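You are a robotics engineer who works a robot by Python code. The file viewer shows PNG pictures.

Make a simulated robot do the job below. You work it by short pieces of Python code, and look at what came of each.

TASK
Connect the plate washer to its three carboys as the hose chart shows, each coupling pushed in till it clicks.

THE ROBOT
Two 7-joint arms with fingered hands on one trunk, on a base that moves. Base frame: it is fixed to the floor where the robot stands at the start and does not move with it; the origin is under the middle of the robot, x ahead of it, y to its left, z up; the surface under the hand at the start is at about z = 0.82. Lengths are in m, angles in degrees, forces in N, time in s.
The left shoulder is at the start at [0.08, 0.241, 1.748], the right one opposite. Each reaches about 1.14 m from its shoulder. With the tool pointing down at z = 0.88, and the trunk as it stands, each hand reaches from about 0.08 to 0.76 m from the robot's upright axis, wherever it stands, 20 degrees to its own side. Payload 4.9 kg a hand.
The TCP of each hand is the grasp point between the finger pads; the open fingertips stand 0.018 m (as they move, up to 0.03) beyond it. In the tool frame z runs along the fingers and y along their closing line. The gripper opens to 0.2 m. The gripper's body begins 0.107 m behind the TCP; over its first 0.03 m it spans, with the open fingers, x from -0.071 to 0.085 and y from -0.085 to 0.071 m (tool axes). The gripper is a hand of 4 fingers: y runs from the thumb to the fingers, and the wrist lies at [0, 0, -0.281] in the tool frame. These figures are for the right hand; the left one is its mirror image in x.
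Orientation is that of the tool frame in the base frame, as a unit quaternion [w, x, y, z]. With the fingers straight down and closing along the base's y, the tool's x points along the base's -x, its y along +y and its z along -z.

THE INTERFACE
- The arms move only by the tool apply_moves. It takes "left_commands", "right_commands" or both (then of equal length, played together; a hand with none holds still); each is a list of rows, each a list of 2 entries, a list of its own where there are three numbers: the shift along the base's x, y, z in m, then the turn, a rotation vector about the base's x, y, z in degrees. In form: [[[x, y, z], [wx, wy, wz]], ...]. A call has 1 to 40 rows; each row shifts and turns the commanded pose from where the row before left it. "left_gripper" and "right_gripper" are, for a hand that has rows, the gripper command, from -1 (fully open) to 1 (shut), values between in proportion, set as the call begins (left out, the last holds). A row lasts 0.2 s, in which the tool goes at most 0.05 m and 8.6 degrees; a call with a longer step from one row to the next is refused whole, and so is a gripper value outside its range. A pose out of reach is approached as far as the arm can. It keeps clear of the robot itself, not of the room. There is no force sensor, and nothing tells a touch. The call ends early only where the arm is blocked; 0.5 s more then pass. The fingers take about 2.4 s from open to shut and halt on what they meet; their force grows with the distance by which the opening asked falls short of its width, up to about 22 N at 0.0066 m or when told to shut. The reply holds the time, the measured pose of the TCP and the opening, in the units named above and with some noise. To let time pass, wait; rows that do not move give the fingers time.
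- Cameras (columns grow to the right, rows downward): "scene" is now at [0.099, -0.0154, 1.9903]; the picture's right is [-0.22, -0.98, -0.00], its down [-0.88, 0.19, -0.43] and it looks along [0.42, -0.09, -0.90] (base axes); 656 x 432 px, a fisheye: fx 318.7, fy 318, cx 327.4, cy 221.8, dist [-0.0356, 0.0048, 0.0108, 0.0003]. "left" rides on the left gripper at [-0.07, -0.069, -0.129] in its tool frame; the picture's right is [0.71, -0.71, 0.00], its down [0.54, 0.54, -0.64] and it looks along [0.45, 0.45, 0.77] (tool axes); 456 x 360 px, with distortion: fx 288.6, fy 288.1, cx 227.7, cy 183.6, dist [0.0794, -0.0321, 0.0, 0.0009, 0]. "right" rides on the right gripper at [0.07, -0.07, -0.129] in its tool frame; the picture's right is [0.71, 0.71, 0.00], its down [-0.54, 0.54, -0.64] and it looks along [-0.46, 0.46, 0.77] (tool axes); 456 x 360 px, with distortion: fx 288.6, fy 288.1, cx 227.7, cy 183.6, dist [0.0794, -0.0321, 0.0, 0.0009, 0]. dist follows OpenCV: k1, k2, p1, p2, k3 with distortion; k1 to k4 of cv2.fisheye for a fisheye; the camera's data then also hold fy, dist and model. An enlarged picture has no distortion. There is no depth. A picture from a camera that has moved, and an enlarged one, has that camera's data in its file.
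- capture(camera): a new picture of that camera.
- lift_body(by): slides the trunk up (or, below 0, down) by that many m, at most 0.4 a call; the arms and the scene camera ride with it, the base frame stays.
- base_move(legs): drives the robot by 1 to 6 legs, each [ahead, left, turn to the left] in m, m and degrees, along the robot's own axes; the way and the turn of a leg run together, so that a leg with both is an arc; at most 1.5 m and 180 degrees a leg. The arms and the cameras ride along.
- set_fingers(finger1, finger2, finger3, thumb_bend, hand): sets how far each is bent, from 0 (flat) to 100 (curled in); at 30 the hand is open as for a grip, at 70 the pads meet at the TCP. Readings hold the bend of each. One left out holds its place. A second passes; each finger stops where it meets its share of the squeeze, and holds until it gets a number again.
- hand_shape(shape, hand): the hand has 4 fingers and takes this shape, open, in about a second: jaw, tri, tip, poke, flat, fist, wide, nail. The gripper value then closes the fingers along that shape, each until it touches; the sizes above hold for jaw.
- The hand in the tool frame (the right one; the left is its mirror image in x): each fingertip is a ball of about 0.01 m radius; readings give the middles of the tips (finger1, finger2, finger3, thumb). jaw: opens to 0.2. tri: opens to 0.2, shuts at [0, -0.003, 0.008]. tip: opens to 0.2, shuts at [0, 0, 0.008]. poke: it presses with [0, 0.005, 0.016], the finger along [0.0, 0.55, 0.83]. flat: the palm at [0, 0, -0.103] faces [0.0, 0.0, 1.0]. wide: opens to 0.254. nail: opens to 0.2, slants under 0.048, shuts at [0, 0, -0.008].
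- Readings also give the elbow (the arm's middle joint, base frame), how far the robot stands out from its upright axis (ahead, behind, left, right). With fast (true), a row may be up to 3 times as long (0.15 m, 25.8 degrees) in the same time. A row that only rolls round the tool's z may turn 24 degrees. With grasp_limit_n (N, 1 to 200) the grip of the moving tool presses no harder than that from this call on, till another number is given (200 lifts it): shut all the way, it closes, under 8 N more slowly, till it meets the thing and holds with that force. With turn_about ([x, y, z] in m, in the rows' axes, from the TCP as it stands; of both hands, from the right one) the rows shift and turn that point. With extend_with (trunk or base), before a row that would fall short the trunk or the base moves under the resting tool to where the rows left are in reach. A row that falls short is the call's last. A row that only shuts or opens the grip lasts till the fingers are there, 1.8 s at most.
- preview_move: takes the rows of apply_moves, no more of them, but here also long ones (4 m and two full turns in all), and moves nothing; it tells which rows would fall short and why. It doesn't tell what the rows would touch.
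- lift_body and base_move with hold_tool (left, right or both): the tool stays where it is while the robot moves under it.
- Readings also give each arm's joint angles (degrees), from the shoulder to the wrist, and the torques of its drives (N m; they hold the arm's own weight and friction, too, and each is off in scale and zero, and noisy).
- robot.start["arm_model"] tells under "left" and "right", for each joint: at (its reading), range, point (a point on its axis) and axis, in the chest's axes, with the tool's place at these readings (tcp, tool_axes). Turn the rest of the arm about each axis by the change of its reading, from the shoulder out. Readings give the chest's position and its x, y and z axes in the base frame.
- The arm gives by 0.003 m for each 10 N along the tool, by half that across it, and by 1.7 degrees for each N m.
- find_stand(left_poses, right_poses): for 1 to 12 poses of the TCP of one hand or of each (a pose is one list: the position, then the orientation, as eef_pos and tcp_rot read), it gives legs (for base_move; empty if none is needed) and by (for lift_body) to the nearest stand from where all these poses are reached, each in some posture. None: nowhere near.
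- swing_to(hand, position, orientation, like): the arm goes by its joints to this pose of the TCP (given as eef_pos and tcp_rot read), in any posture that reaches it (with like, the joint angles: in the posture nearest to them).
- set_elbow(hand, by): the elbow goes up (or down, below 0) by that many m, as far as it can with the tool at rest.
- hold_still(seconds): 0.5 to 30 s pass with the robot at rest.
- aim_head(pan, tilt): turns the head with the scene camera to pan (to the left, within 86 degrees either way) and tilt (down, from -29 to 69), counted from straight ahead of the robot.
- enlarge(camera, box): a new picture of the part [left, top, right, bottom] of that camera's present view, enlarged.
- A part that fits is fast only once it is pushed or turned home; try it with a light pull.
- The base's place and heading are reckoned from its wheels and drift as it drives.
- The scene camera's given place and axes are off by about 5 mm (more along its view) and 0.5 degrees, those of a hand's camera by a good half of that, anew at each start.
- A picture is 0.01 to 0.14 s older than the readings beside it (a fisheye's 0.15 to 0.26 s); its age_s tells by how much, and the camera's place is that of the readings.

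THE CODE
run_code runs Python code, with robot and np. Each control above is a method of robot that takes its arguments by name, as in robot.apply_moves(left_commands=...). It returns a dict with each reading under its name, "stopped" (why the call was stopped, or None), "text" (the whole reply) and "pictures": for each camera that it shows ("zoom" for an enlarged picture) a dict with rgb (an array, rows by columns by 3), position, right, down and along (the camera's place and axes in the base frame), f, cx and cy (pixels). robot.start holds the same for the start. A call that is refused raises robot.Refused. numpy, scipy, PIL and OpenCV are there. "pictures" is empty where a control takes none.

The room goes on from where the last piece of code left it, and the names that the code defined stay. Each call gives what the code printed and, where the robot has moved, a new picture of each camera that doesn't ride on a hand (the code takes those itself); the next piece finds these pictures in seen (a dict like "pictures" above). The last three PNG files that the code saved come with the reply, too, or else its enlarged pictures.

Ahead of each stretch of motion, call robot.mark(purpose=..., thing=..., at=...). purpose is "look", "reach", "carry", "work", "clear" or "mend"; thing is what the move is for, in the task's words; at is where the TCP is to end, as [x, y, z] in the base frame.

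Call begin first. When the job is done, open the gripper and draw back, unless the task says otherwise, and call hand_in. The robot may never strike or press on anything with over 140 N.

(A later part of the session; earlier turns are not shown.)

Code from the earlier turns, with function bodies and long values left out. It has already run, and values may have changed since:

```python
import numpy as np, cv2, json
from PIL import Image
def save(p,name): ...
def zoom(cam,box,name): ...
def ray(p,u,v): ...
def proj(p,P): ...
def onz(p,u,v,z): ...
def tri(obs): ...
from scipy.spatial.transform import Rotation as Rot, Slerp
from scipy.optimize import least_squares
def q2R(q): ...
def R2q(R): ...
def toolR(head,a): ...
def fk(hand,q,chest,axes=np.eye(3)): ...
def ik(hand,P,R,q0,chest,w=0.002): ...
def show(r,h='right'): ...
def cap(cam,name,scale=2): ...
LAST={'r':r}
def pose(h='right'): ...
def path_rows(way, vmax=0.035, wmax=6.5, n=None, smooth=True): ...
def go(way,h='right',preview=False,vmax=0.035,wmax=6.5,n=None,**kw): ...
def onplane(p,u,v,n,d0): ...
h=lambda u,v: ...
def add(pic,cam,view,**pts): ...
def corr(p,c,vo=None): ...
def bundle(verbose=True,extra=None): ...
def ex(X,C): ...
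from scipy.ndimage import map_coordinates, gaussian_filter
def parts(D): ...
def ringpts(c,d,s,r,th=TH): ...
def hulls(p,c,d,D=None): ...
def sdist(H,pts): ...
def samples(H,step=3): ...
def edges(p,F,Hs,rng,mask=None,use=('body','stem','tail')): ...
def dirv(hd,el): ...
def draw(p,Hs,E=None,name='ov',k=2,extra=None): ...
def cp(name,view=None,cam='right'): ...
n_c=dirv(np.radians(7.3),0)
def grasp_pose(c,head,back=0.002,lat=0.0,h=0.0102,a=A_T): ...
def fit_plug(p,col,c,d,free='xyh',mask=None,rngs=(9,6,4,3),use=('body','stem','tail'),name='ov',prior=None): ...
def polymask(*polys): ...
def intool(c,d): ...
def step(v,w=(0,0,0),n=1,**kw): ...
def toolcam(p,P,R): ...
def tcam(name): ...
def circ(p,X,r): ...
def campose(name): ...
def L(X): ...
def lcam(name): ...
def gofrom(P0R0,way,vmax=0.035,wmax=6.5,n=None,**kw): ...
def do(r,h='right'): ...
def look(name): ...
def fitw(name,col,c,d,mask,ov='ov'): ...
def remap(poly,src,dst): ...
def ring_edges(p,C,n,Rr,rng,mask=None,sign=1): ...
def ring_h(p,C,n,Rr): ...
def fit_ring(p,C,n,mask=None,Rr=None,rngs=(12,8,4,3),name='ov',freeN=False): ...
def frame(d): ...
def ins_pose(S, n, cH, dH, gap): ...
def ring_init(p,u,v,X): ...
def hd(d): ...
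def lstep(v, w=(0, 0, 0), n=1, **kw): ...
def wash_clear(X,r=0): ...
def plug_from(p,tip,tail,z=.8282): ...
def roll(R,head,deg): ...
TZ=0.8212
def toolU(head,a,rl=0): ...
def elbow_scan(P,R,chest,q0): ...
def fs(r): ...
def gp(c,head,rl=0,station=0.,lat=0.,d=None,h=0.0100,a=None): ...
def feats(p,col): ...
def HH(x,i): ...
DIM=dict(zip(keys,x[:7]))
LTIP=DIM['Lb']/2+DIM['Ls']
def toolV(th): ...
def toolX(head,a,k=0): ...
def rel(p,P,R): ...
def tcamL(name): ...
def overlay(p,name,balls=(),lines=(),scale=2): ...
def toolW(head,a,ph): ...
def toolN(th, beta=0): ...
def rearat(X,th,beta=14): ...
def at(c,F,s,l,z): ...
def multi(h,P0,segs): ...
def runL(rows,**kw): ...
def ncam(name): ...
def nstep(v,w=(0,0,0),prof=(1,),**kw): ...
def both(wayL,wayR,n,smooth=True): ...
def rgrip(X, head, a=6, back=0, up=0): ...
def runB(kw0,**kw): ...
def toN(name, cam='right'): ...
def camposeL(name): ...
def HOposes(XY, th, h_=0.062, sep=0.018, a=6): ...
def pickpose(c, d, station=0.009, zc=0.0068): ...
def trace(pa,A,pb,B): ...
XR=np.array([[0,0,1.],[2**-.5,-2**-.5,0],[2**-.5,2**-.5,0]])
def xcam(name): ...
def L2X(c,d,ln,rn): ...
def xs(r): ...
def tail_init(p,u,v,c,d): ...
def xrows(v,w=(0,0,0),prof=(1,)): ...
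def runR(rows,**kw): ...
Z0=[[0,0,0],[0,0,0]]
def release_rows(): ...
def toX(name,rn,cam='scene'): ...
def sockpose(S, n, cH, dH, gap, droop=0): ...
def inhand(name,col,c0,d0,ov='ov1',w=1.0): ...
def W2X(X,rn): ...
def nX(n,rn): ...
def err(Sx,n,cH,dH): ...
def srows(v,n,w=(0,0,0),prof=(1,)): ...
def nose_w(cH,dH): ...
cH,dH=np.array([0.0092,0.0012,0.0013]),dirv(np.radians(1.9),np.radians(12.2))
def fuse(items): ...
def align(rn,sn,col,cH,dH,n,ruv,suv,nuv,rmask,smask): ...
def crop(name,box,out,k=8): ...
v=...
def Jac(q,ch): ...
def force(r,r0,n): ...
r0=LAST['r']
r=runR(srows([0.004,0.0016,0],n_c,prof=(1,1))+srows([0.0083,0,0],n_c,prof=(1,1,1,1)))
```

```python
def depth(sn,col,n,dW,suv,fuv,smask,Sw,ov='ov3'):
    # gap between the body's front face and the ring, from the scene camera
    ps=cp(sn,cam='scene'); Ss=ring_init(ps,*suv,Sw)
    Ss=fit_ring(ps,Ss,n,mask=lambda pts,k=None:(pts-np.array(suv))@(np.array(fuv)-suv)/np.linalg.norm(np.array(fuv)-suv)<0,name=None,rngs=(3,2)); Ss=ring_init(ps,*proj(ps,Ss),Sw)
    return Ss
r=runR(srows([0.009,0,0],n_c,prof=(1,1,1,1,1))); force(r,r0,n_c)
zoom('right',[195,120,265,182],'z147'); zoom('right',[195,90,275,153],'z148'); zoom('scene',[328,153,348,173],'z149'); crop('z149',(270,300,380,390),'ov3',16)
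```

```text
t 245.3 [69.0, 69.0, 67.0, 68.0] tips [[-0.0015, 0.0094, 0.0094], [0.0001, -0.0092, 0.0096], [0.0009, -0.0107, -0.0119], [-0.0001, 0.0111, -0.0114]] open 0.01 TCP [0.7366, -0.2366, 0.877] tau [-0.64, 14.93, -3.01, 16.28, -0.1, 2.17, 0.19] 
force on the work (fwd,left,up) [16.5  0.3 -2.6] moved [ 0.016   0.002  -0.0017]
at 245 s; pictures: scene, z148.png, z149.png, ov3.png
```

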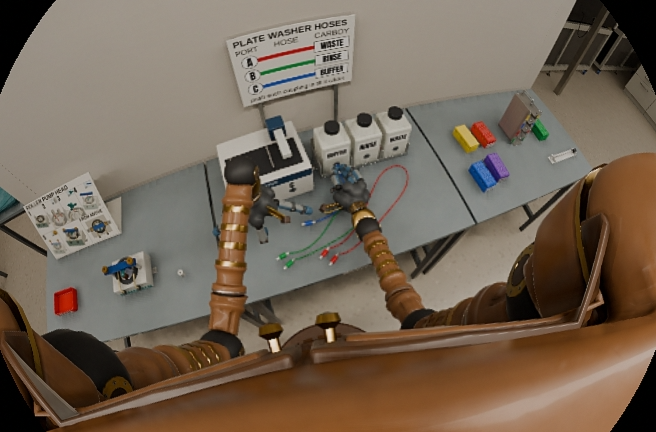

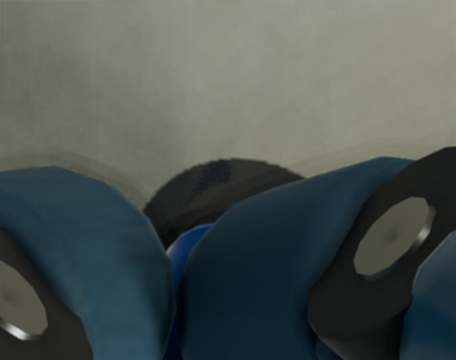

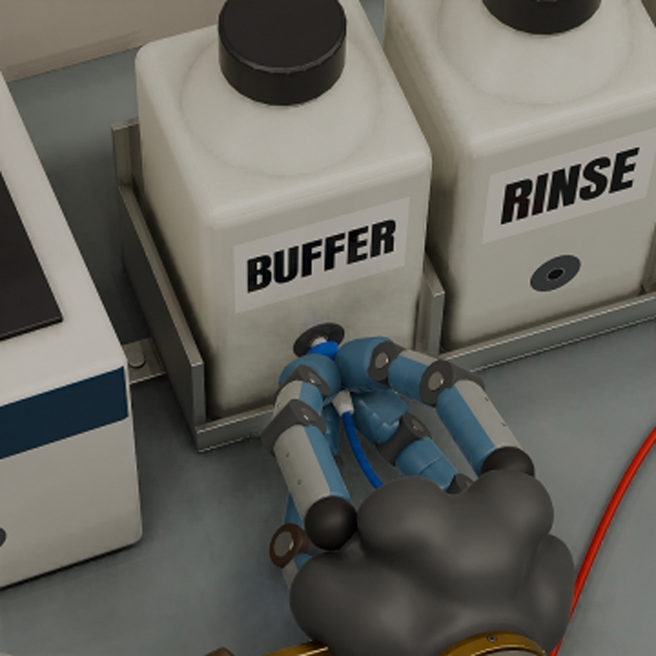

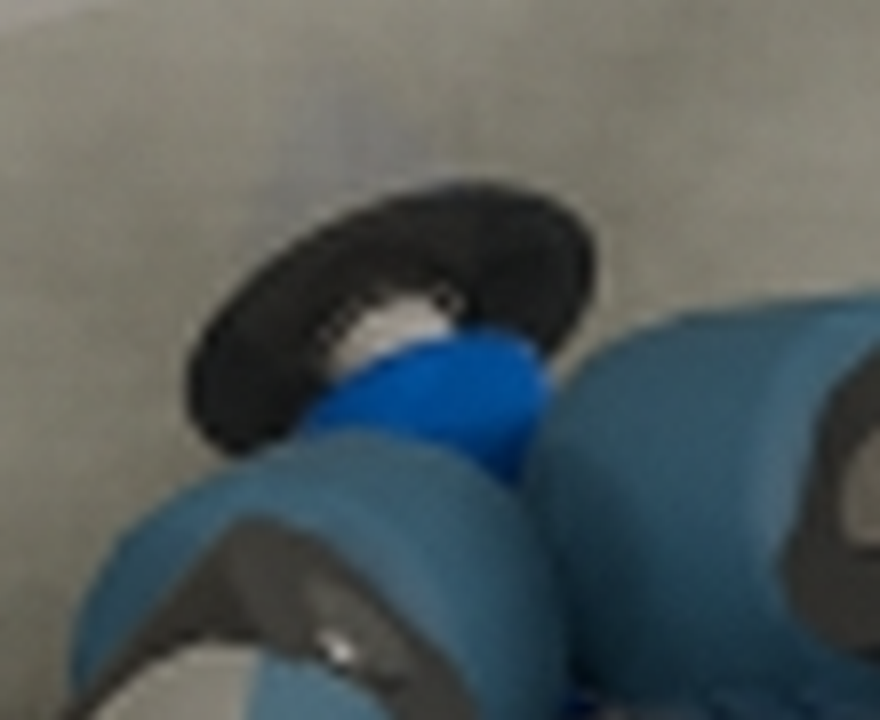

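```python
def gapscene(sn,col,n,suv,Sw,g0,ov='ov3',smask=None):
    ps=cp(sn,cam='scene'); S=ring_init(ps,*suv,Sw); ax=proj(ps,S-n*0.01)-proj(ps,S); ax/=np.linalg.norm(ax)
    S=fit_ring(ps,S,n,mask=lambda pts,k=None:(pts-np.array(suv))@ax<3,name=None,rngs=(3,2)); S=ring_init(ps,*proj(ps,S),Sw)
    F=feats(ps,col)['body']; best=[]
    gs=np.arange(-0.003,0.016,0.0001); Fm=frame(n); ang=np.radians(np.linspace(-50,50,21))
    up=ps['position']-S; a0=np.arctan2(up@Fm[:,1],up@Fm[:,2])
    for g in gs:
        X=S-n*g+0.0076*(np.outer(np.cos(ang+a0),Fm[:,2])+np.outer(np.sin(ang+a0),Fm[:,1])); uv=proj(ps,X)
        i=map_coordinates(F,[(uv+ax)[:,1],(uv+ax)[:,0]],order=1); o=map_coordinates(F,[(uv-ax)[:,1],(uv-ax)[:,0]],order=1); best.append(np.mean(i-o))
    g=gs[int(np.argmax(best))]; print('body-to-wall gap %.4f'%g,'ring px',np.round(proj(ps,S),1)); return g
SBUF=np.array([0.7711,-0.2333,0.8743])
for sn,uv in[('z143',(320,342)),('z146',(320,342)),('z149',(319,340.5))]: gapscene(sn,'blue',n_c,uv,SBUF,0)
inhand('z147','blue',cH-dH*0.001,dH,w=0.5)
```

```text
ring [ 0.7735 -0.2328  0.8778] dhead 0.00 med 0.11 n 37 range 1.1938
body-to-wall gap -0.0030 ring px [320.2 342.3]
ring [ 0.7729 -0.2327  0.8784] dhead 0.00 med 0.10 n 38 range 1.1934
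body-to-wall gap 0.0102 ring px [320.  342.1]
ring [ 0.7734 -0.2328  0.8784] dhead 0.00 med 0.12 n 39 range 1.1950
body-to-wall gap 0.0065 ring px [318.4 340.7]
fit [0.0082 0.0009 0.002 ] head 3.4 el 15.5 med 0.26 n 25
at 245 s; pictures: ov1.png
```

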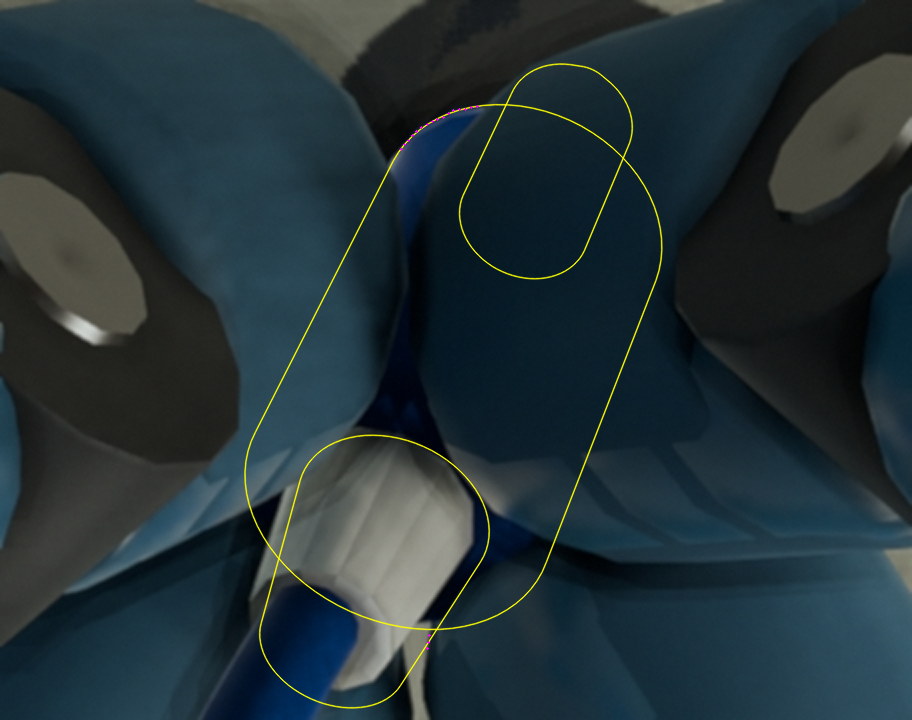

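```python
p=xcam('z147')
def ptsfit(p,c0,d0,tail,base=None,extra=None):
    LT=DIM['Lb']/2+DIM['Lt']
    def un(x): return x[:3],dirv(x[3]*50,x[4]*50)
    def f(x):
        c,d=un(x); o=[proj(p,c-d*LT)-tail,(c-c0)*1000*np.array([.3,2,1]),(d-d0)*57*np.array([0,.5,.1])]
        if extra is not None: o.append(sdist(hulls(p,c,d)['body'],np.array(extra,float)))
        return np.concatenate(o)
    s=least_squares(f,np.r_[c0,np.arctan2(d0[1],d0[0])/50,np.arcsin(d0[2])/50],x_scale=1e-4); c,d=un(s.x)
    print('pts',c,'head %.1f el %.1f'%(hd(d),np.degrees(np.arcsin(d[2])))); return c,d
c1,d1=ptsfit(p,cH,dH,(155,316),extra=[(197,78),(210,64),(228,56),(240,54)])
c1,d1=inhand('z147','blue',c1,d1)
nx=nX(n_c,'z147'); print('plug vs socket axis: head %.1f el %.1f'%(hd(d1@frame(nx)),np.degrees(np.arcsin((d1@frame(nx))[2]))))
```

```text
pts [0.008  0.0011 0.0015] head 1.2 el 16.8
fit [0.0086 0.001  0.0017] head 0.6 el 16.2 med 0.21 n 43
plug vs socket axis: head -1.4 el 4.0
at 245 s; pictures: ov1.png
```

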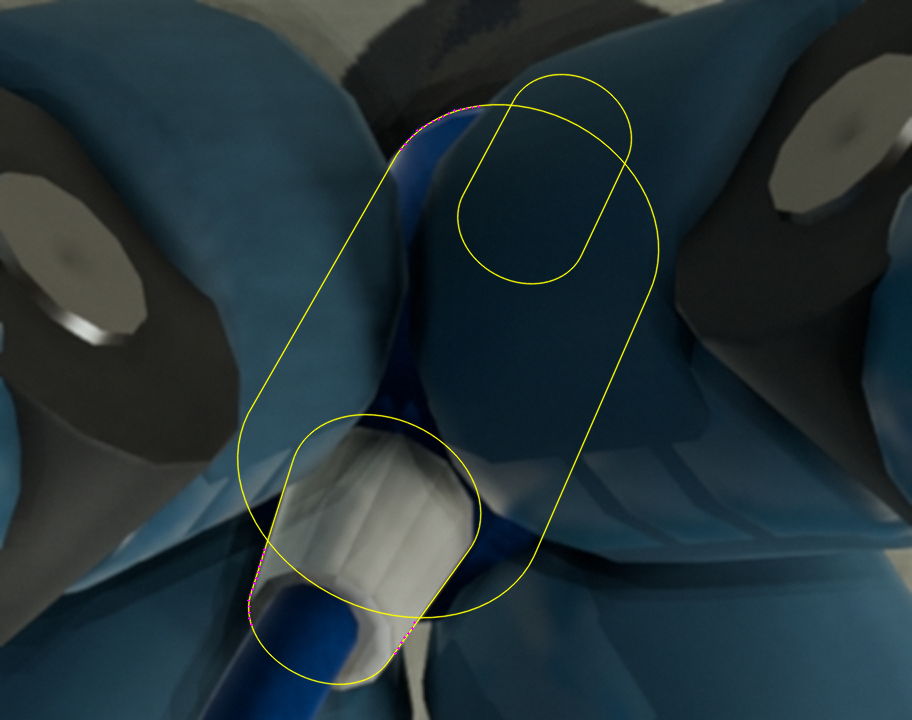

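```python
r=runR(srows([0.0,-0.0005,0.002],n_c,prof=(1,1))+srows([0.006,0,0.0003],n_c,prof=(1,1,1,1)),right_gripper=1,grasp_limit_n=22); force(r,r0,n_c)
zoom('right',[195,120,265,182],'z150'); zoom('scene',[328,153,348,173],'z151'); crop('z151',(270,300,380,390),'ov3',16)
gapscene('z151','blue',n_c,(318,340),SBUF,0)
```

```text
t 246.7 [70.0, 69.0, 68.0, 68.0] tips [[-0.0015, 0.0094, 0.0094], [0.0001, -0.0092, 0.0096], [0.0006, -0.0118, -0.0103], [-0.0002, 0.0108, -0.0105]] open 0.0101 TCP [0.7419, -0.2371, 0.8777] tau [-0.67, 18.14, -2.37, 17.41, 0.0, 2.86, 0.24] 
force on the work (fwd,left,up) [20.4 -0.4 -1.1] moved [ 0.0212  0.0008 -0.001 ]
ring [ 0.7762 -0.2337  0.8744] dhead 0.00 med 0.10 n 34 range 1.2001
body-to-wall gap 0.0005 ring px [319.2 340.7]
at 247 s; pictures: scene, z150.png, z151.png, ov3.png
```

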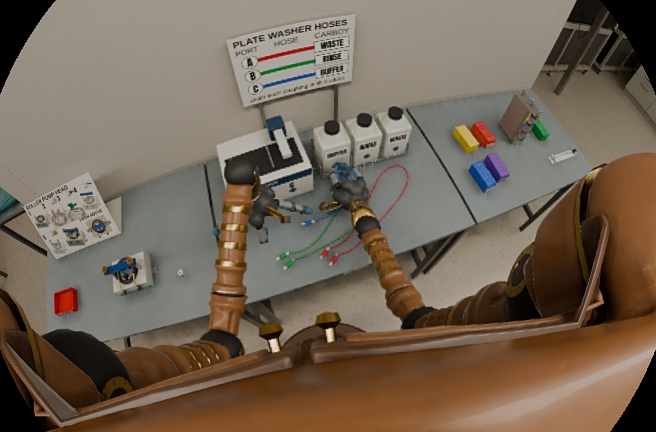

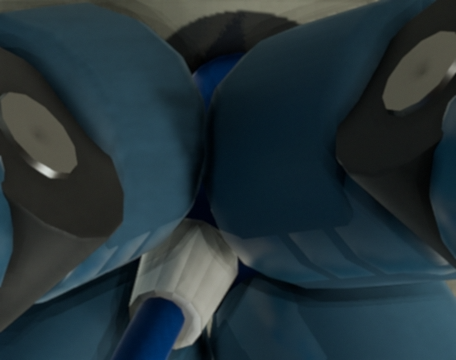

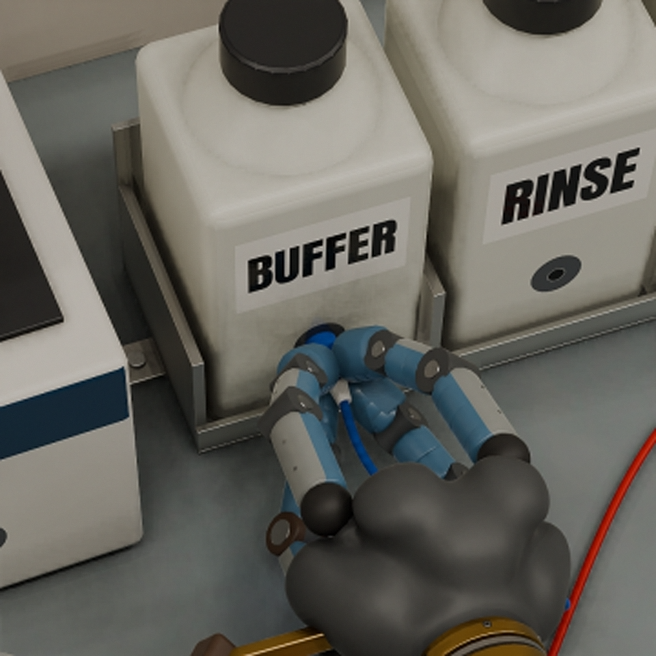

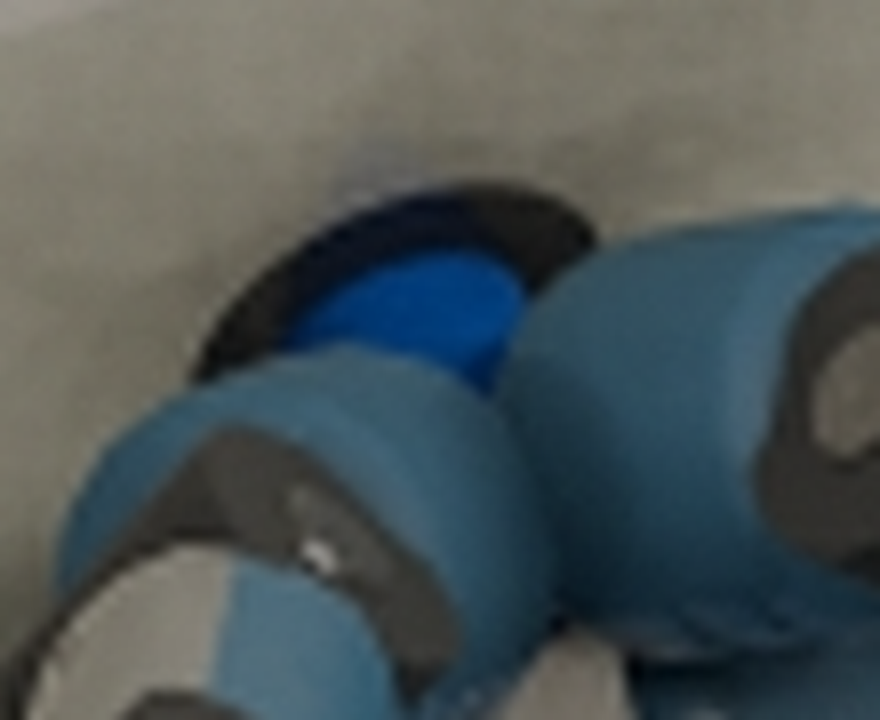

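```python
r=runR(srows([0.002,0,0],n_c,prof=(1,1))); force(r,r0,n_c)
zoom('scene',[328,153,348,173],'z152'); gapscene('z152','blue',n_c,(319,340.5),SBUF,0)
robot.mark(purpose='work',thing='blue hose coupling in the BUFFER carboy (light pull)',at=(pose()[0]-n_c*0.005).tolist())
r=runR(srows([-0.013,0,0],n_c,prof=(3,3,2,2,1))); force(r,r0,n_c)
zoom('right',[195,120,265,182],'z153'); zoom('scene',[328,153,348,173],'z154'); crop('z154',(270,300,380,390),'ov3',16)
gapscene('z154','blue',n_c,(320,342),SBUF,0)
```

```text
t 247.3 [70.0, 69.0, 68.0, 68.0] tips [[-0.0015, 0.0094, 0.0094], [0.0001, -0.0092, 0.0096], [0.0006, -0.0118, -0.0103], [-0.0002, 0.0108, -0.0105]] open 0.0102 TCP [0.7422, -0.237, 0.8776] tau [-0.96, 20.33, -2.78, 18.13, 0.12, 3.02, 0.16] 
force on the work (fwd,left,up) [25.7 -0.3 -1.8] moved [ 0.0215  0.0009 -0.0011]
ring [ 0.7655 -0.2307  0.8898] dhead 0.00 med 0.12 n 34 range 1.1816
body-to-wall gap 0.0003 ring px [318.2 340.2]
t 248.7 [69.0, 69.0, 68.0, 68.0] tips [[-0.0015, 0.0094, 0.0094], [0.0001, -0.0092, 0.0096], [0.0006, -0.0118, -0.0103], [-0.0002, 0.0108, -0.0105]] open 0.0101 TCP [0.7385, -0.2368, 0.8784] tau [0.4, 10.06, -1.34, 14.43, 0.24, 2.69, 0.15] 
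force on the work (fwd,left,up) [-1.4 -0.8  3.3] moved [ 0.0178  0.0015 -0.0003]
ring [ 0.7635 -0.2312  0.8896] dhead 0.00 med 0.10 n 33 range 1.1776
body-to-wall gap -0.0000 ring px [322.6 345.2]
at 249 s; pictures: scene, z153.png, z154.png, ov3.png
```

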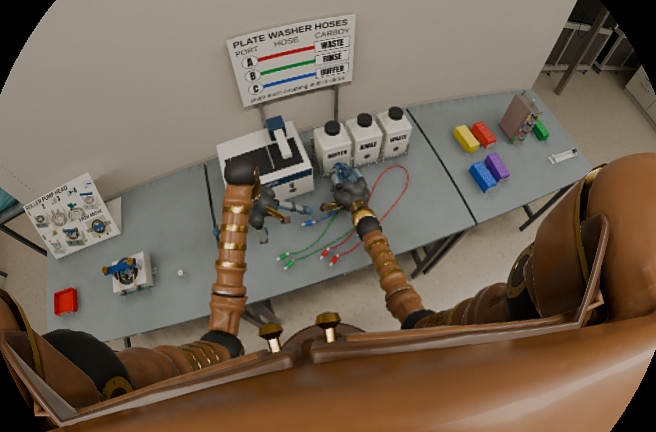

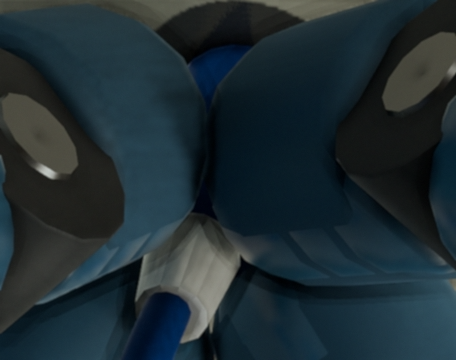

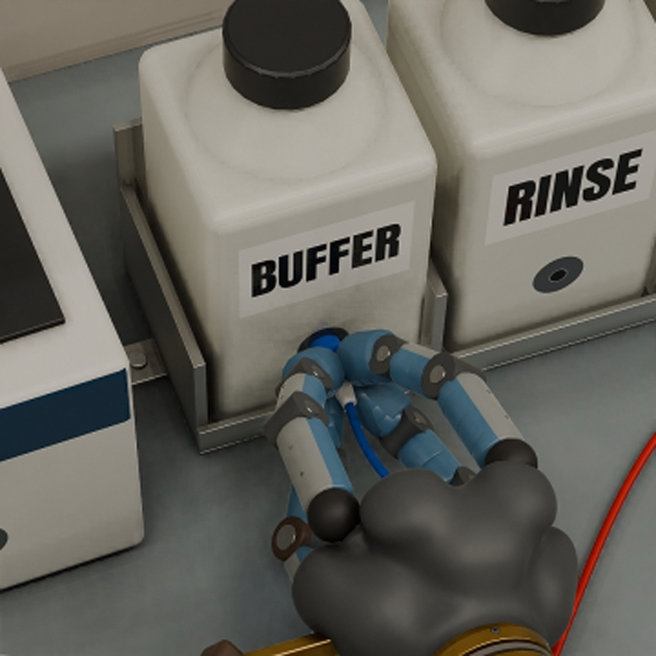

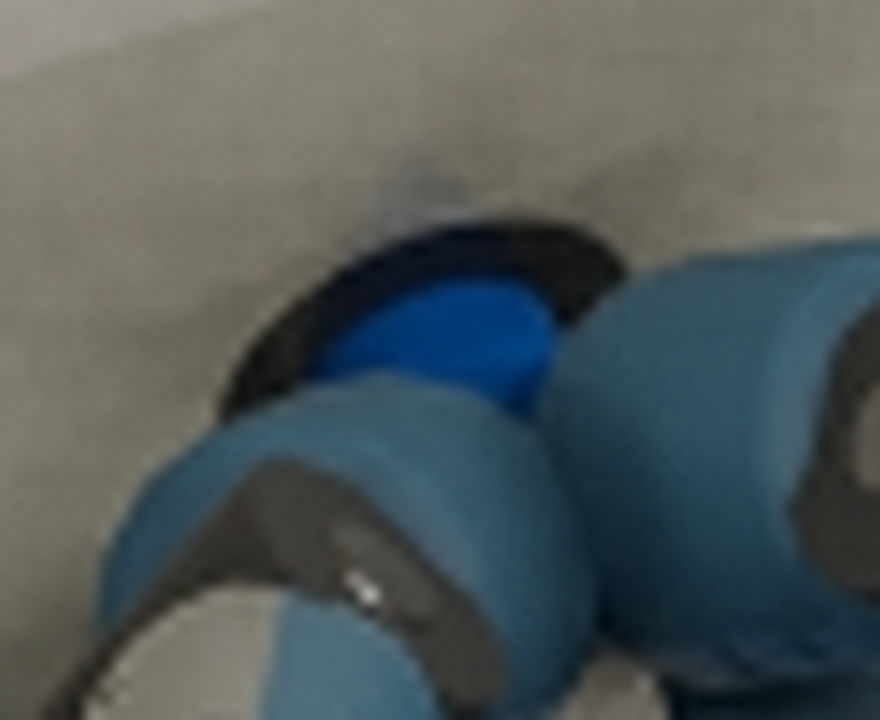

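```python
robot.mark(purpose='clear',thing='blue hose coupling in the BUFFER carboy',at=(pose()[0]+frame(n_c)@[-0.13,0,0.06]).tolist())
rows=srows([0.0012,0,0],n_c)+[Z0]*2+srows([-0.04,0,0.004],n_c,prof=(1,2,3,4))+srows([-0.05,0,0.012],n_c,prof=(1,1,1))+srows([-0.04,0,0.04],n_c,prof=(3,3,2,1))
r=runR(rows,right_gripper=0.64)
cap('right','r113'); zoom('scene',[285,150,385,250],'z155')
```

```text
t 252.5 [63.0, 63.0, 63.0, 62.0] tips [[-0.0003, 0.0201, 0.0194], [-0.0004, -0.0198, 0.0201], [0.0, -0.0193, -0.0197], [0.0003, 0.0201, -0.0199]] open 0.0373 TCP [0.6097, -0.2543, 0.9365] tau [0.36, 3.6, -1.57, 14.85, 0.35, 1.45, 0.11]
at 252 s; pictures: scene, r113.png, z155.png
```

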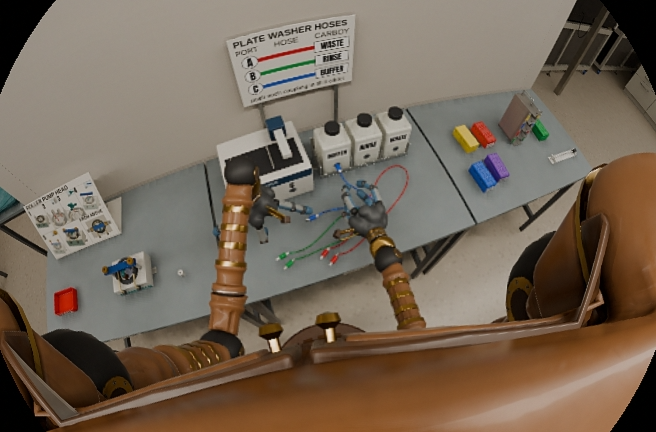

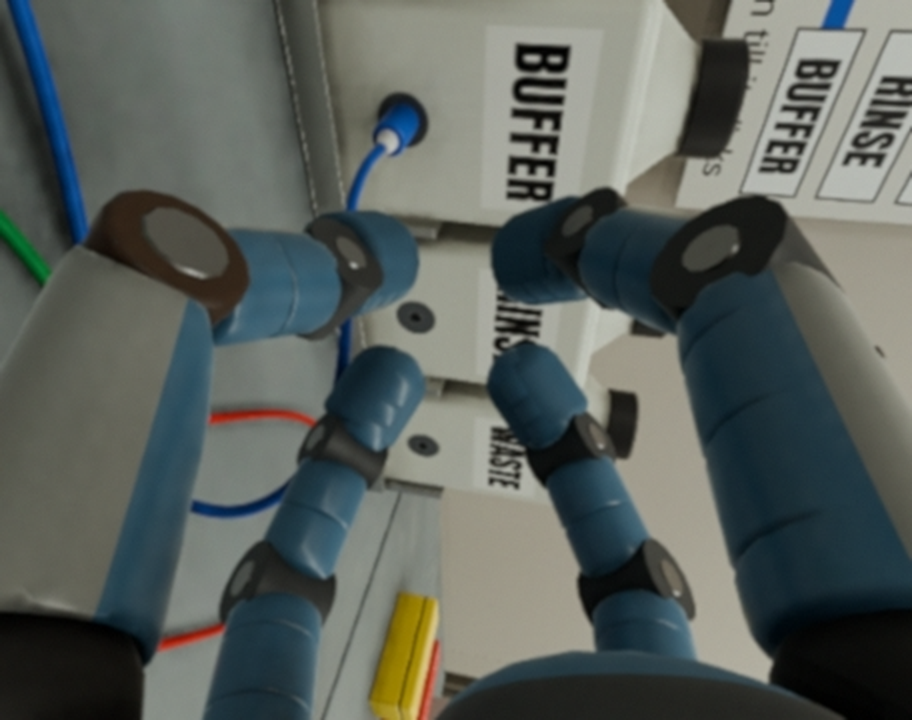

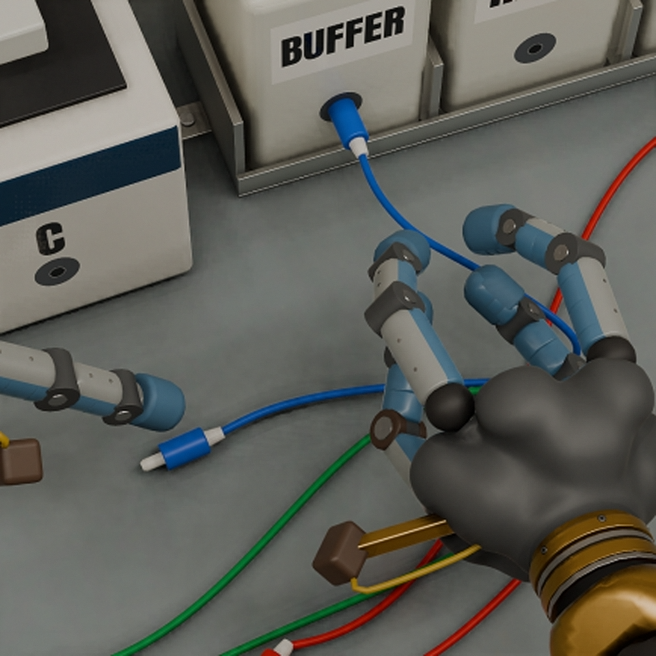

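```python
zoom('right',[165,35,235,90],'z156')
p=cp('z156'); S=fit_ring(p,ring_init(p,234,160,SBUF),n_c,mask=polymask([(150,150),(200,95),(265,95),(310,150),(300,230),(230,330),(140,300)]),name='ov2',rngs=(14,8,4,3))
c,d=fit_plug(p,'blue',S-n_c*0.013,n_c,free='xyzhe',use=('body','tail'),name='ov1',rngs=(14,8,4,3))
print('front face from ring',(c+d*0.013-S)@frame(n_c))
ps=cp('z155',cam='scene'); b2=fit_plug(ps,'blue',*plug_from(ps,(142,465),(222,432)),name=None)
print([np.round(onz(ps,u,v,TZ+.0025),3) for u,v in[(290,405),(380,388),(480,383)]],[np.round(onz(ps,u,v,TZ+.0025),3) for u,v in[(200,607),(280,523),(360,443)]])
```

```text
ring [ 0.7689 -0.233   0.8739] dhead 0.00 med 0.25 n 158 range 0.3151
fit [ 0.7528 -0.2337  0.8752] head 7.2 el -0.9 med 0.26 n 129
front face from ring [-0.003   0.0013  0.0011]
fit [ 0.5994 -0.1054  0.8282] head 103.7 el 0.0 med 0.27 n 67
[array([ 0.616, -0.17 ,  0.824]), array([ 0.616, -0.222,  0.824]), array([ 0.607, -0.278,  0.824])] [array([ 0.505, -0.096,  0.824]), array([ 0.545, -0.149,  0.824]), array([ 0.584, -0.203,  0.824])]
at 252 s; pictures: z156.png, ov2.png, ov1.png
```

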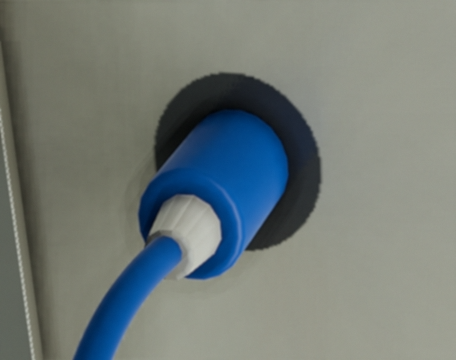

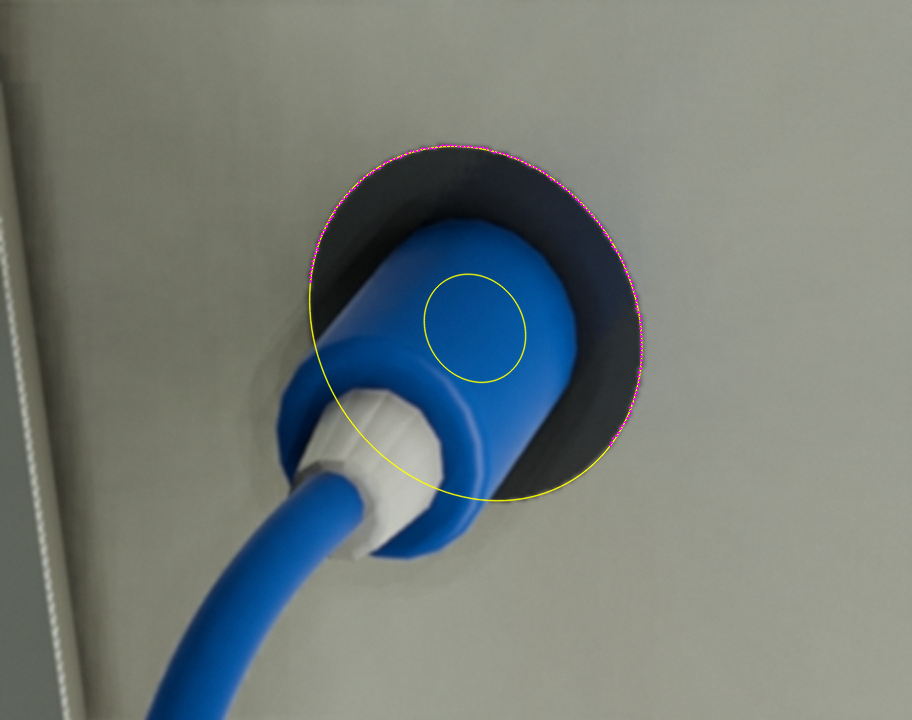

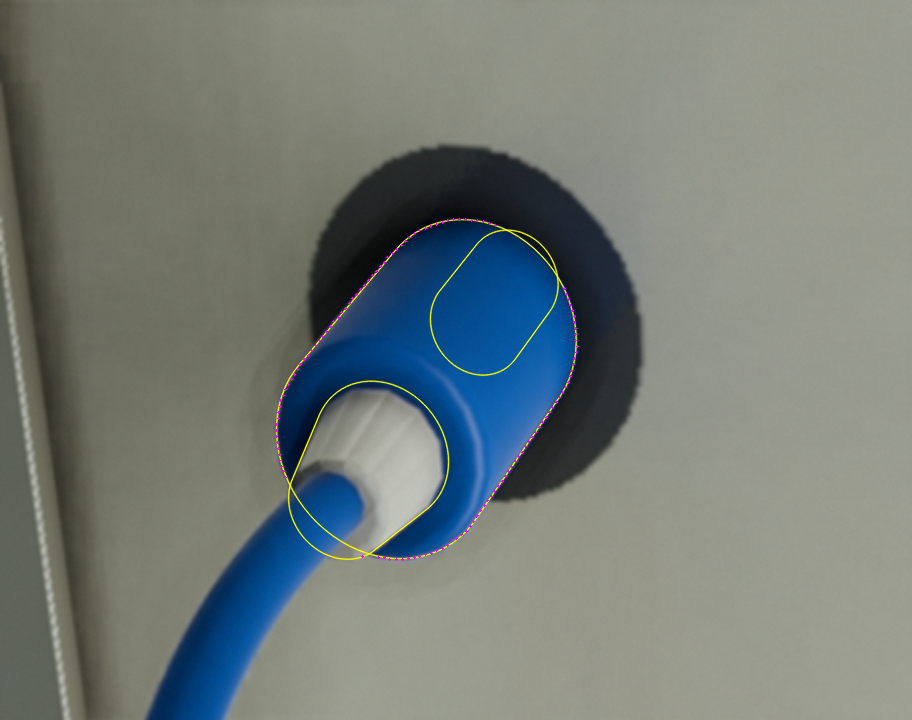

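```python
def chain(P,r=0.012,n=5): 
    P=np.array(P,float); return [(P[i]+(P[i+1]-P[i])*t,r) for i in range(len(P)-1) for t in np.linspace(0,1,n)]
def model(kind):
    S=[]; dirs=[(1,0),(0,1),(-1,0),(0,-1)]
    for k,(a,b) in enumerate(dirs):
        if kind[0]=='L': pr=[(0.057,-0.108),(0.0755,-0.0465),(0.05,-0.014),(0.024,-0.008)] if k%2 else ([(0.057,-0.108),(0.10,-0.062),(0.1465,-0.0134)] if kind=='L' else [(0.057,-0.108),(0.09,-0.055),(0.118,0.005)])
        else: pr=[(0.057,-0.108),(0.075,-0.052),(0.055,-0.015),(0.039,0.008)] if kind=='R' else [(0.057,-0.108),(0.059,-0.047),(0.037,-0.012),(0.016,0.008)]
        S+=chain([(a*r_,b*r_,z) for r_,z in pr]); S.append((np.array([a*.05,b*.05,-0.13]),0.022))
    S.append((np.array([0,0,-0.15]),0.047)); S+=chain([(0,0,-0.18),(0,0,-0.281)],0.042,3)
    S.append((np.array([-0.07 if kind[0]=='L' else 0.07,-0.07,-0.133]),0.02))
    return np.array([s[0] for s in S]),np.array([s[1] for s in S])
def roll_rows(P,R,rows):
    out=[(P,R)]
    for v,w in rows: P=P+v; R=Rot.from_rotvec(np.radians(w)).as_matrix()@R; out.append((P,R))
    return out
def clear(rowsL=None,rowsR=None,kl='L',kr='R'):
    n=len(rowsL or rowsR); A=roll_rows(*pose('left'),rowsL or [Z0]*n); B=roll_rows(*pose('right'),rowsR or [Z0]*n)
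    (ML,rl),(MR,rr)=model(kl),model(kr); o=[]
    for (Pl,Rl),(Pr,Rr) in zip(A,B):
        X=Pl+ML@Rl.T; Y=Pr+MR@Rr.T; D=np.linalg.norm(X[:,None]-Y[None],axis=2)-rl[:,None]-rr[None]
        o.append([D.min(),min(wash_clear(x,r_) for x,r_ in zip(X,rl)),min(wash_clear(x,r_) for x,r_ in zip(Y,rr)),(X[:,2]-rl).min()-TZ,(Y[:,2]-rr).min()-TZ])
    o=np.array(o); print('min clearance hands %.3f  L-washer %.3f  R-washer %.3f  L-bench %.3f  R-bench %.3f'%tuple(o.min(0)),'at rows',o.argmin(0)); return o
def pad(rows,n,front=0): return [Z0]*front+rows+[Z0]*(n-len(rows)-front)
th=hd(b2[1]); Fb=frame(b2[1]); hov=at(b2[0],Fb,0.0095,0,0.028)
thH=70; PL,Xg=HOposes((0.588,-0.112),thH,h_=0.066)
rowsR=path_rows([pose('right'),rgrip(Xg-dirv(np.radians(thH),0)*0.16,thH,a=10,up=0.035)],n=12)
rowsL=path_rows([pose('left'),(hov+[-0.01,0.03,0.04],toolN(th)),(hov,toolN(th))],n=11)
rowsL,rowsR=pad(rowsL,14,3),pad(rowsR,14); clear(rowsL,rowsR)
print(robot.preview_move(left_commands=rowsL,right_commands=rowsR)['text'][:200])
```

```text
min clearance hands 0.068  L-washer 0.017  R-washer 0.114  L-bench 0.024  R-bench 0.047 at rows [14 14  0 14 12]
every row is in reach
left fingertips at the last pose, as now bent (base frame): [[0.631, -0.239, 0.863], [0.62, -0.091, 0.857], [0.561, 0.045, 0.862], [0.572, -0.103, 0.857]]
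right fingertips at the
at 252 s; pictures: scene
```

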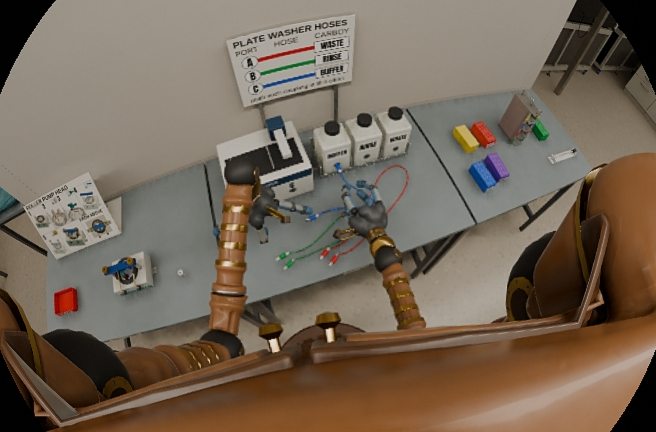

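```python
robot.mark(purpose='reach',thing='second blue hose coupling',at=hov.tolist())
r=runB(dict(left_commands=rowsL,right_commands=rowsR),right_gripper=0.42)
def hoverfit(col,name,z=-0.021,c0=None):
    zoom('left',[175,105,275,195],name); p=ncam(name)
    c=np.array([-0.0095,0,z]) if c0 is None else c0
    # coarse start from the colour blob
    F=feats(p,col)['body']; I=np.asarray(p['rgb']).astype(float); sat=F/(I.max(2)+10)
    m=(sat>{'blue':0.62,'green':0.6,'red':0.6}[col]).astype(np.uint8); m=cv2.morphologyEx(m,cv2.MORPH_OPEN,np.ones((35,35),np.uint8))
    k,lab,st,ce=cv2.connectedComponentsWithStats(m)
    if k>1:
        uv=proj(p,c); i=1+np.argmin(np.linalg.norm(ce[1:]-uv,axis=1)); c=onz(p,*ce[i],z); print('blob',c)
    return fit_plug(p,col,c,dirv(0,0),free='xyzh',name='ov1',rngs=(14,9,6,4,3))
c,d=hoverfit('blue','z157'); zoom('scene',[285,150,385,250],'z158')
```

```text
t 256.4 stopped None pos [0.5964, -0.0956, 0.8482] rot [-0.003, 0.618, 0.786, -0.001] bend [0.0, 70.0, 0.0, 59.0] open 0.0287
 tips [[-0.1468, 0.0001, -0.0133], [0.0005, 0.0242, -0.008], [0.1462, 0.0, -0.013], [0.0005, -0.0251, -0.0071]]
 q [-20.6, 18.2, -12.4, 70.3, 3.9, -88.1, 46.0] tau [1.02, 25.29, 2.37, 11.89, 0.05, 0.12, 0.21] chest [0.0055, -0.0494, 1.598]
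t 256.4 stopped None pos [0.5233, -0.2853, 0.9229] rot [-0.14, 0.413, 0.645, 0.628] bend [58.0, 58.0, 58.0, 58.0] open 0.0601
 tips [[0.0383, -0.0003, 0.0084], [0.0005, 0.0387, 0.0084], [-0.0388, -0.0003, 0.0077], [0.0004, -0.0389, 0.0081]]
 q [-29.1, 5.3, 73.2, 68.1, -113.0, 106.7, 110.2] tau [-0.07, 8.66, -2.35, 10.91, 1.87, 0.86, 0.23] chest [0.0055, -0.0494, 1.598]
blob [-0.011   0.0056 -0.021 ]
fit [-0.0084  0.0034 -0.0246] head -5.2 el 0.0 med 0.44 n 14
at 256 s; pictures: scene, z157.png, ov1.png, z158.png
```

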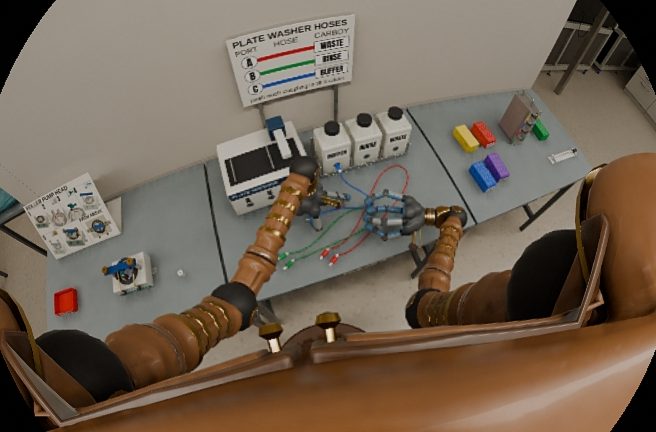

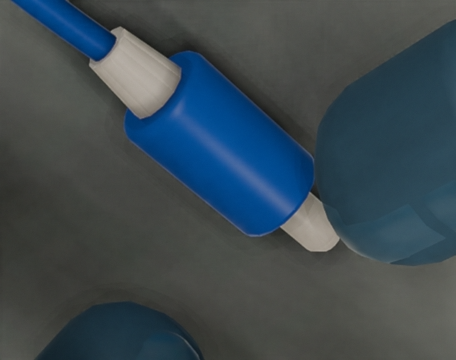

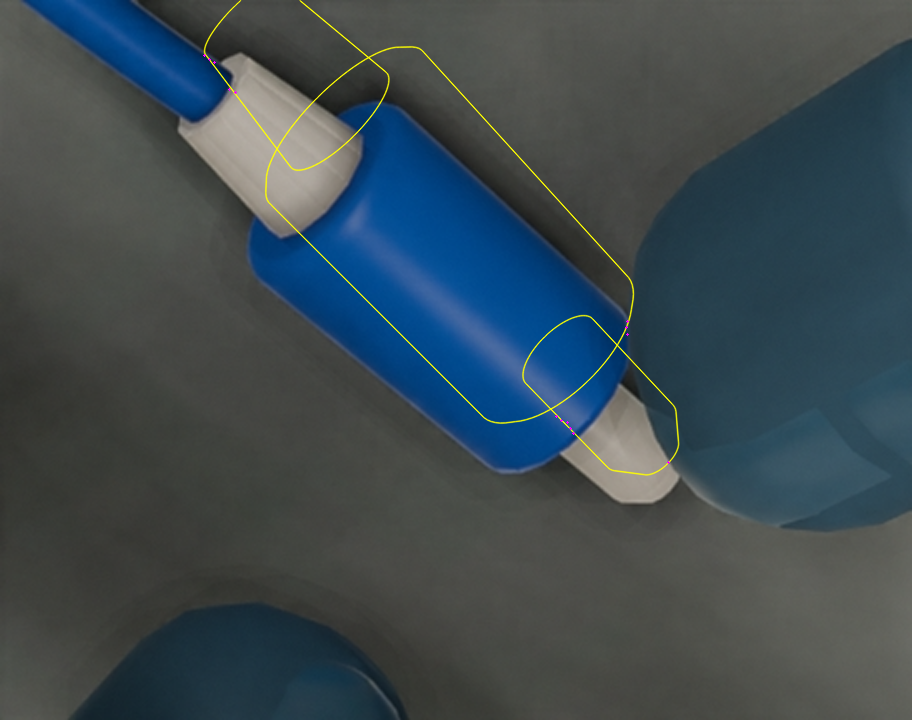

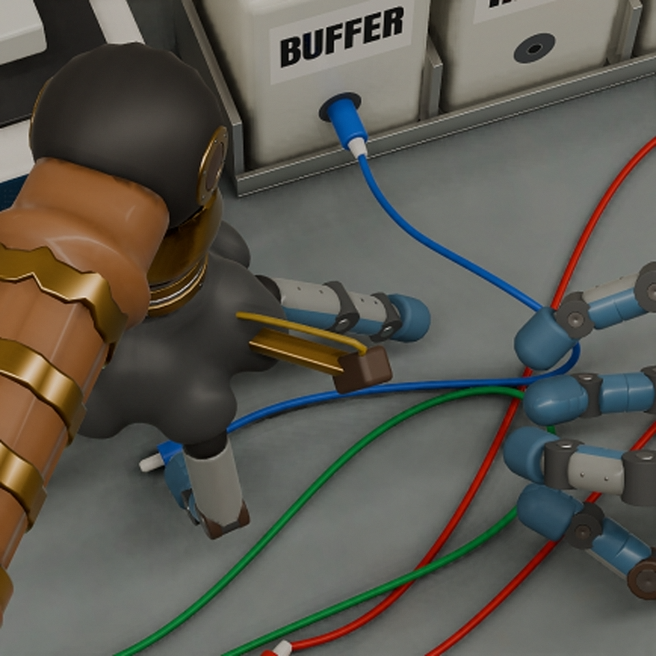

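```python
def score(p,F,c,d,mask=None,use=('body','stem','tail')):
    H=hulls(p,c,d); E=edges(p,F,H,4,mask,use)
    return sum(int((np.abs(sdist(H[k],e))<1.2).sum()) for k,e in E.items())
import io,contextlib
def multifit(p,col,c0,d0,free='xyzh',offs=None,mask=None,use=('body','stem','tail'),name='ov1',rngs=(12,7,4),prior=None):
    F=feats(p,col); best=None
    for o in (offs if offs is not None else [(a,b,0) for a in(0,-.003,.003) for b in(0,-.003,.003)]):
        try:
            with contextlib.redirect_stdout(io.StringIO()): c,d=fit_plug(p,col,np.array(c0)+o,d0,free=free,name=None,rngs=rngs,mask=mask,use=use,prior=prior)
        except Exception: continue
        s=score(p,F,c,d,mask,use)
        if best is None or s>best[0]: best=(s,c,d)
    return fit_plug(p,col,best[1],best[2],free=free,name=name,rngs=(4,3),mask=mask,use=use,prior=prior)
c,d=multifit(ncam('z157'),'blue',[-0.0095,0,-0.02],dirv(0,0))
Pp,Rp=pickpose(c,d,station=0.0092); print(Pp-pose('left')[0])
```

```text
fit [-0.0077  0.0017 -0.02  ] head -0.0 el 0.0 med 0.42 n 203
[-0.0021  0.0011 -0.0268]
at 256 s; pictures: ov1.png
```

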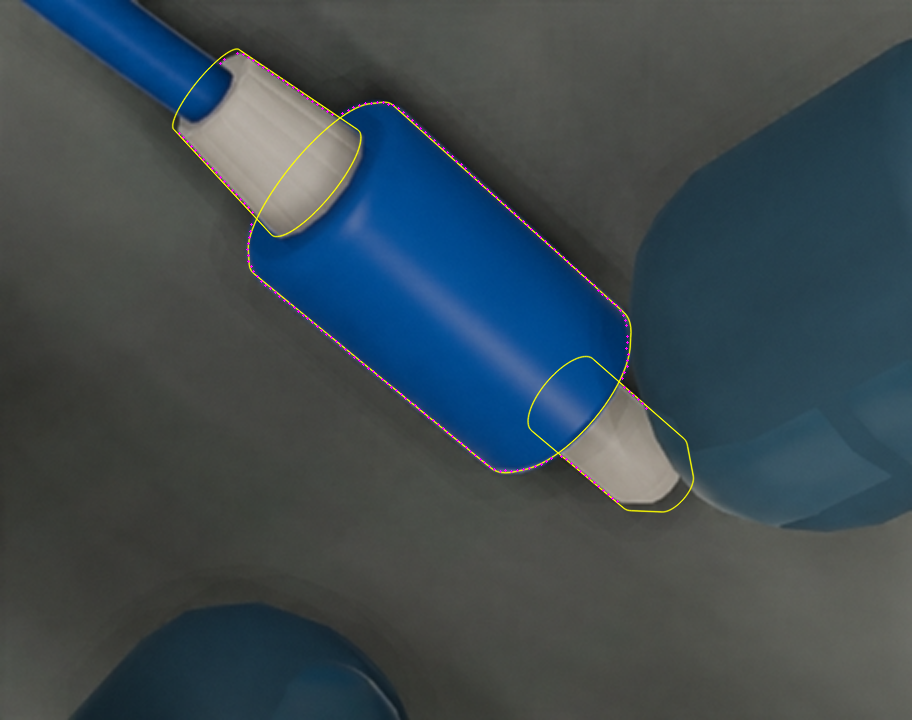

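```python
c,d=fit_plug(ncam('z157'),'blue',c,dirv(0,-0.08),free='xyzhe',name=None,rngs=(8,6,4,3))
Pp,Rp=pickpose(c,d,station=0.0092); P0,R0=pose('left'); print(Pp-P0)
robot.mark(purpose='reach',thing='second blue hose coupling',at=Pp.tolist())
rows=path_rows([(P0,R0),(Pp+[0,0,0.016],Rp)],n=2)+nstep([0,0,-0.016],prof=(3,2,1))
r=runL(rows)
zoom('left',[170,110,300,240],'z159')
c,d=fit_plug(ncam('z159'),'blue',[-0.0092,0,0.0068-0.0092*d[2]],dirv(0,np.arcsin(d[2])),free='xyzhe',name='ov1',rngs=(10,6,4,3)); print('pinch point',c+d*0.0092)
```

```text
fit [-0.008   0.002  -0.0193] head -2.6 el -5.5 med 0.21 n 219
[-0.0019  0.0008 -0.027 ]
t 257.9 stopped None pos [0.5955, -0.0957, 0.821] rot [-0.002, 0.634, 0.773, 0.0] bend [0.0, 70.0, 0.0, 59.0] open 0.0288
 tips [[-0.1468, 0.0001, -0.0133], [0.0005, 0.0242, -0.008], [0.1462, 0.0, -0.013], [0.0005, -0.0251, -0.0071]]
 q [-20.7, 18.8, -12.8, 65.7, 4.1, -84.2, 43.9] tau [1.39, 24.51, 2.51, 11.27, 0.02, 0.1, 0.19] chest [0.0053, -0.0494, 1.598]
fit [-0.0086 -0.0001  0.0079] head -0.3 el -5.6 med 0.25 n 177
pinch point [ 0.0005 -0.0001  0.007 ]
at 258 s; pictures: scene, z159.png, ov1.png
```

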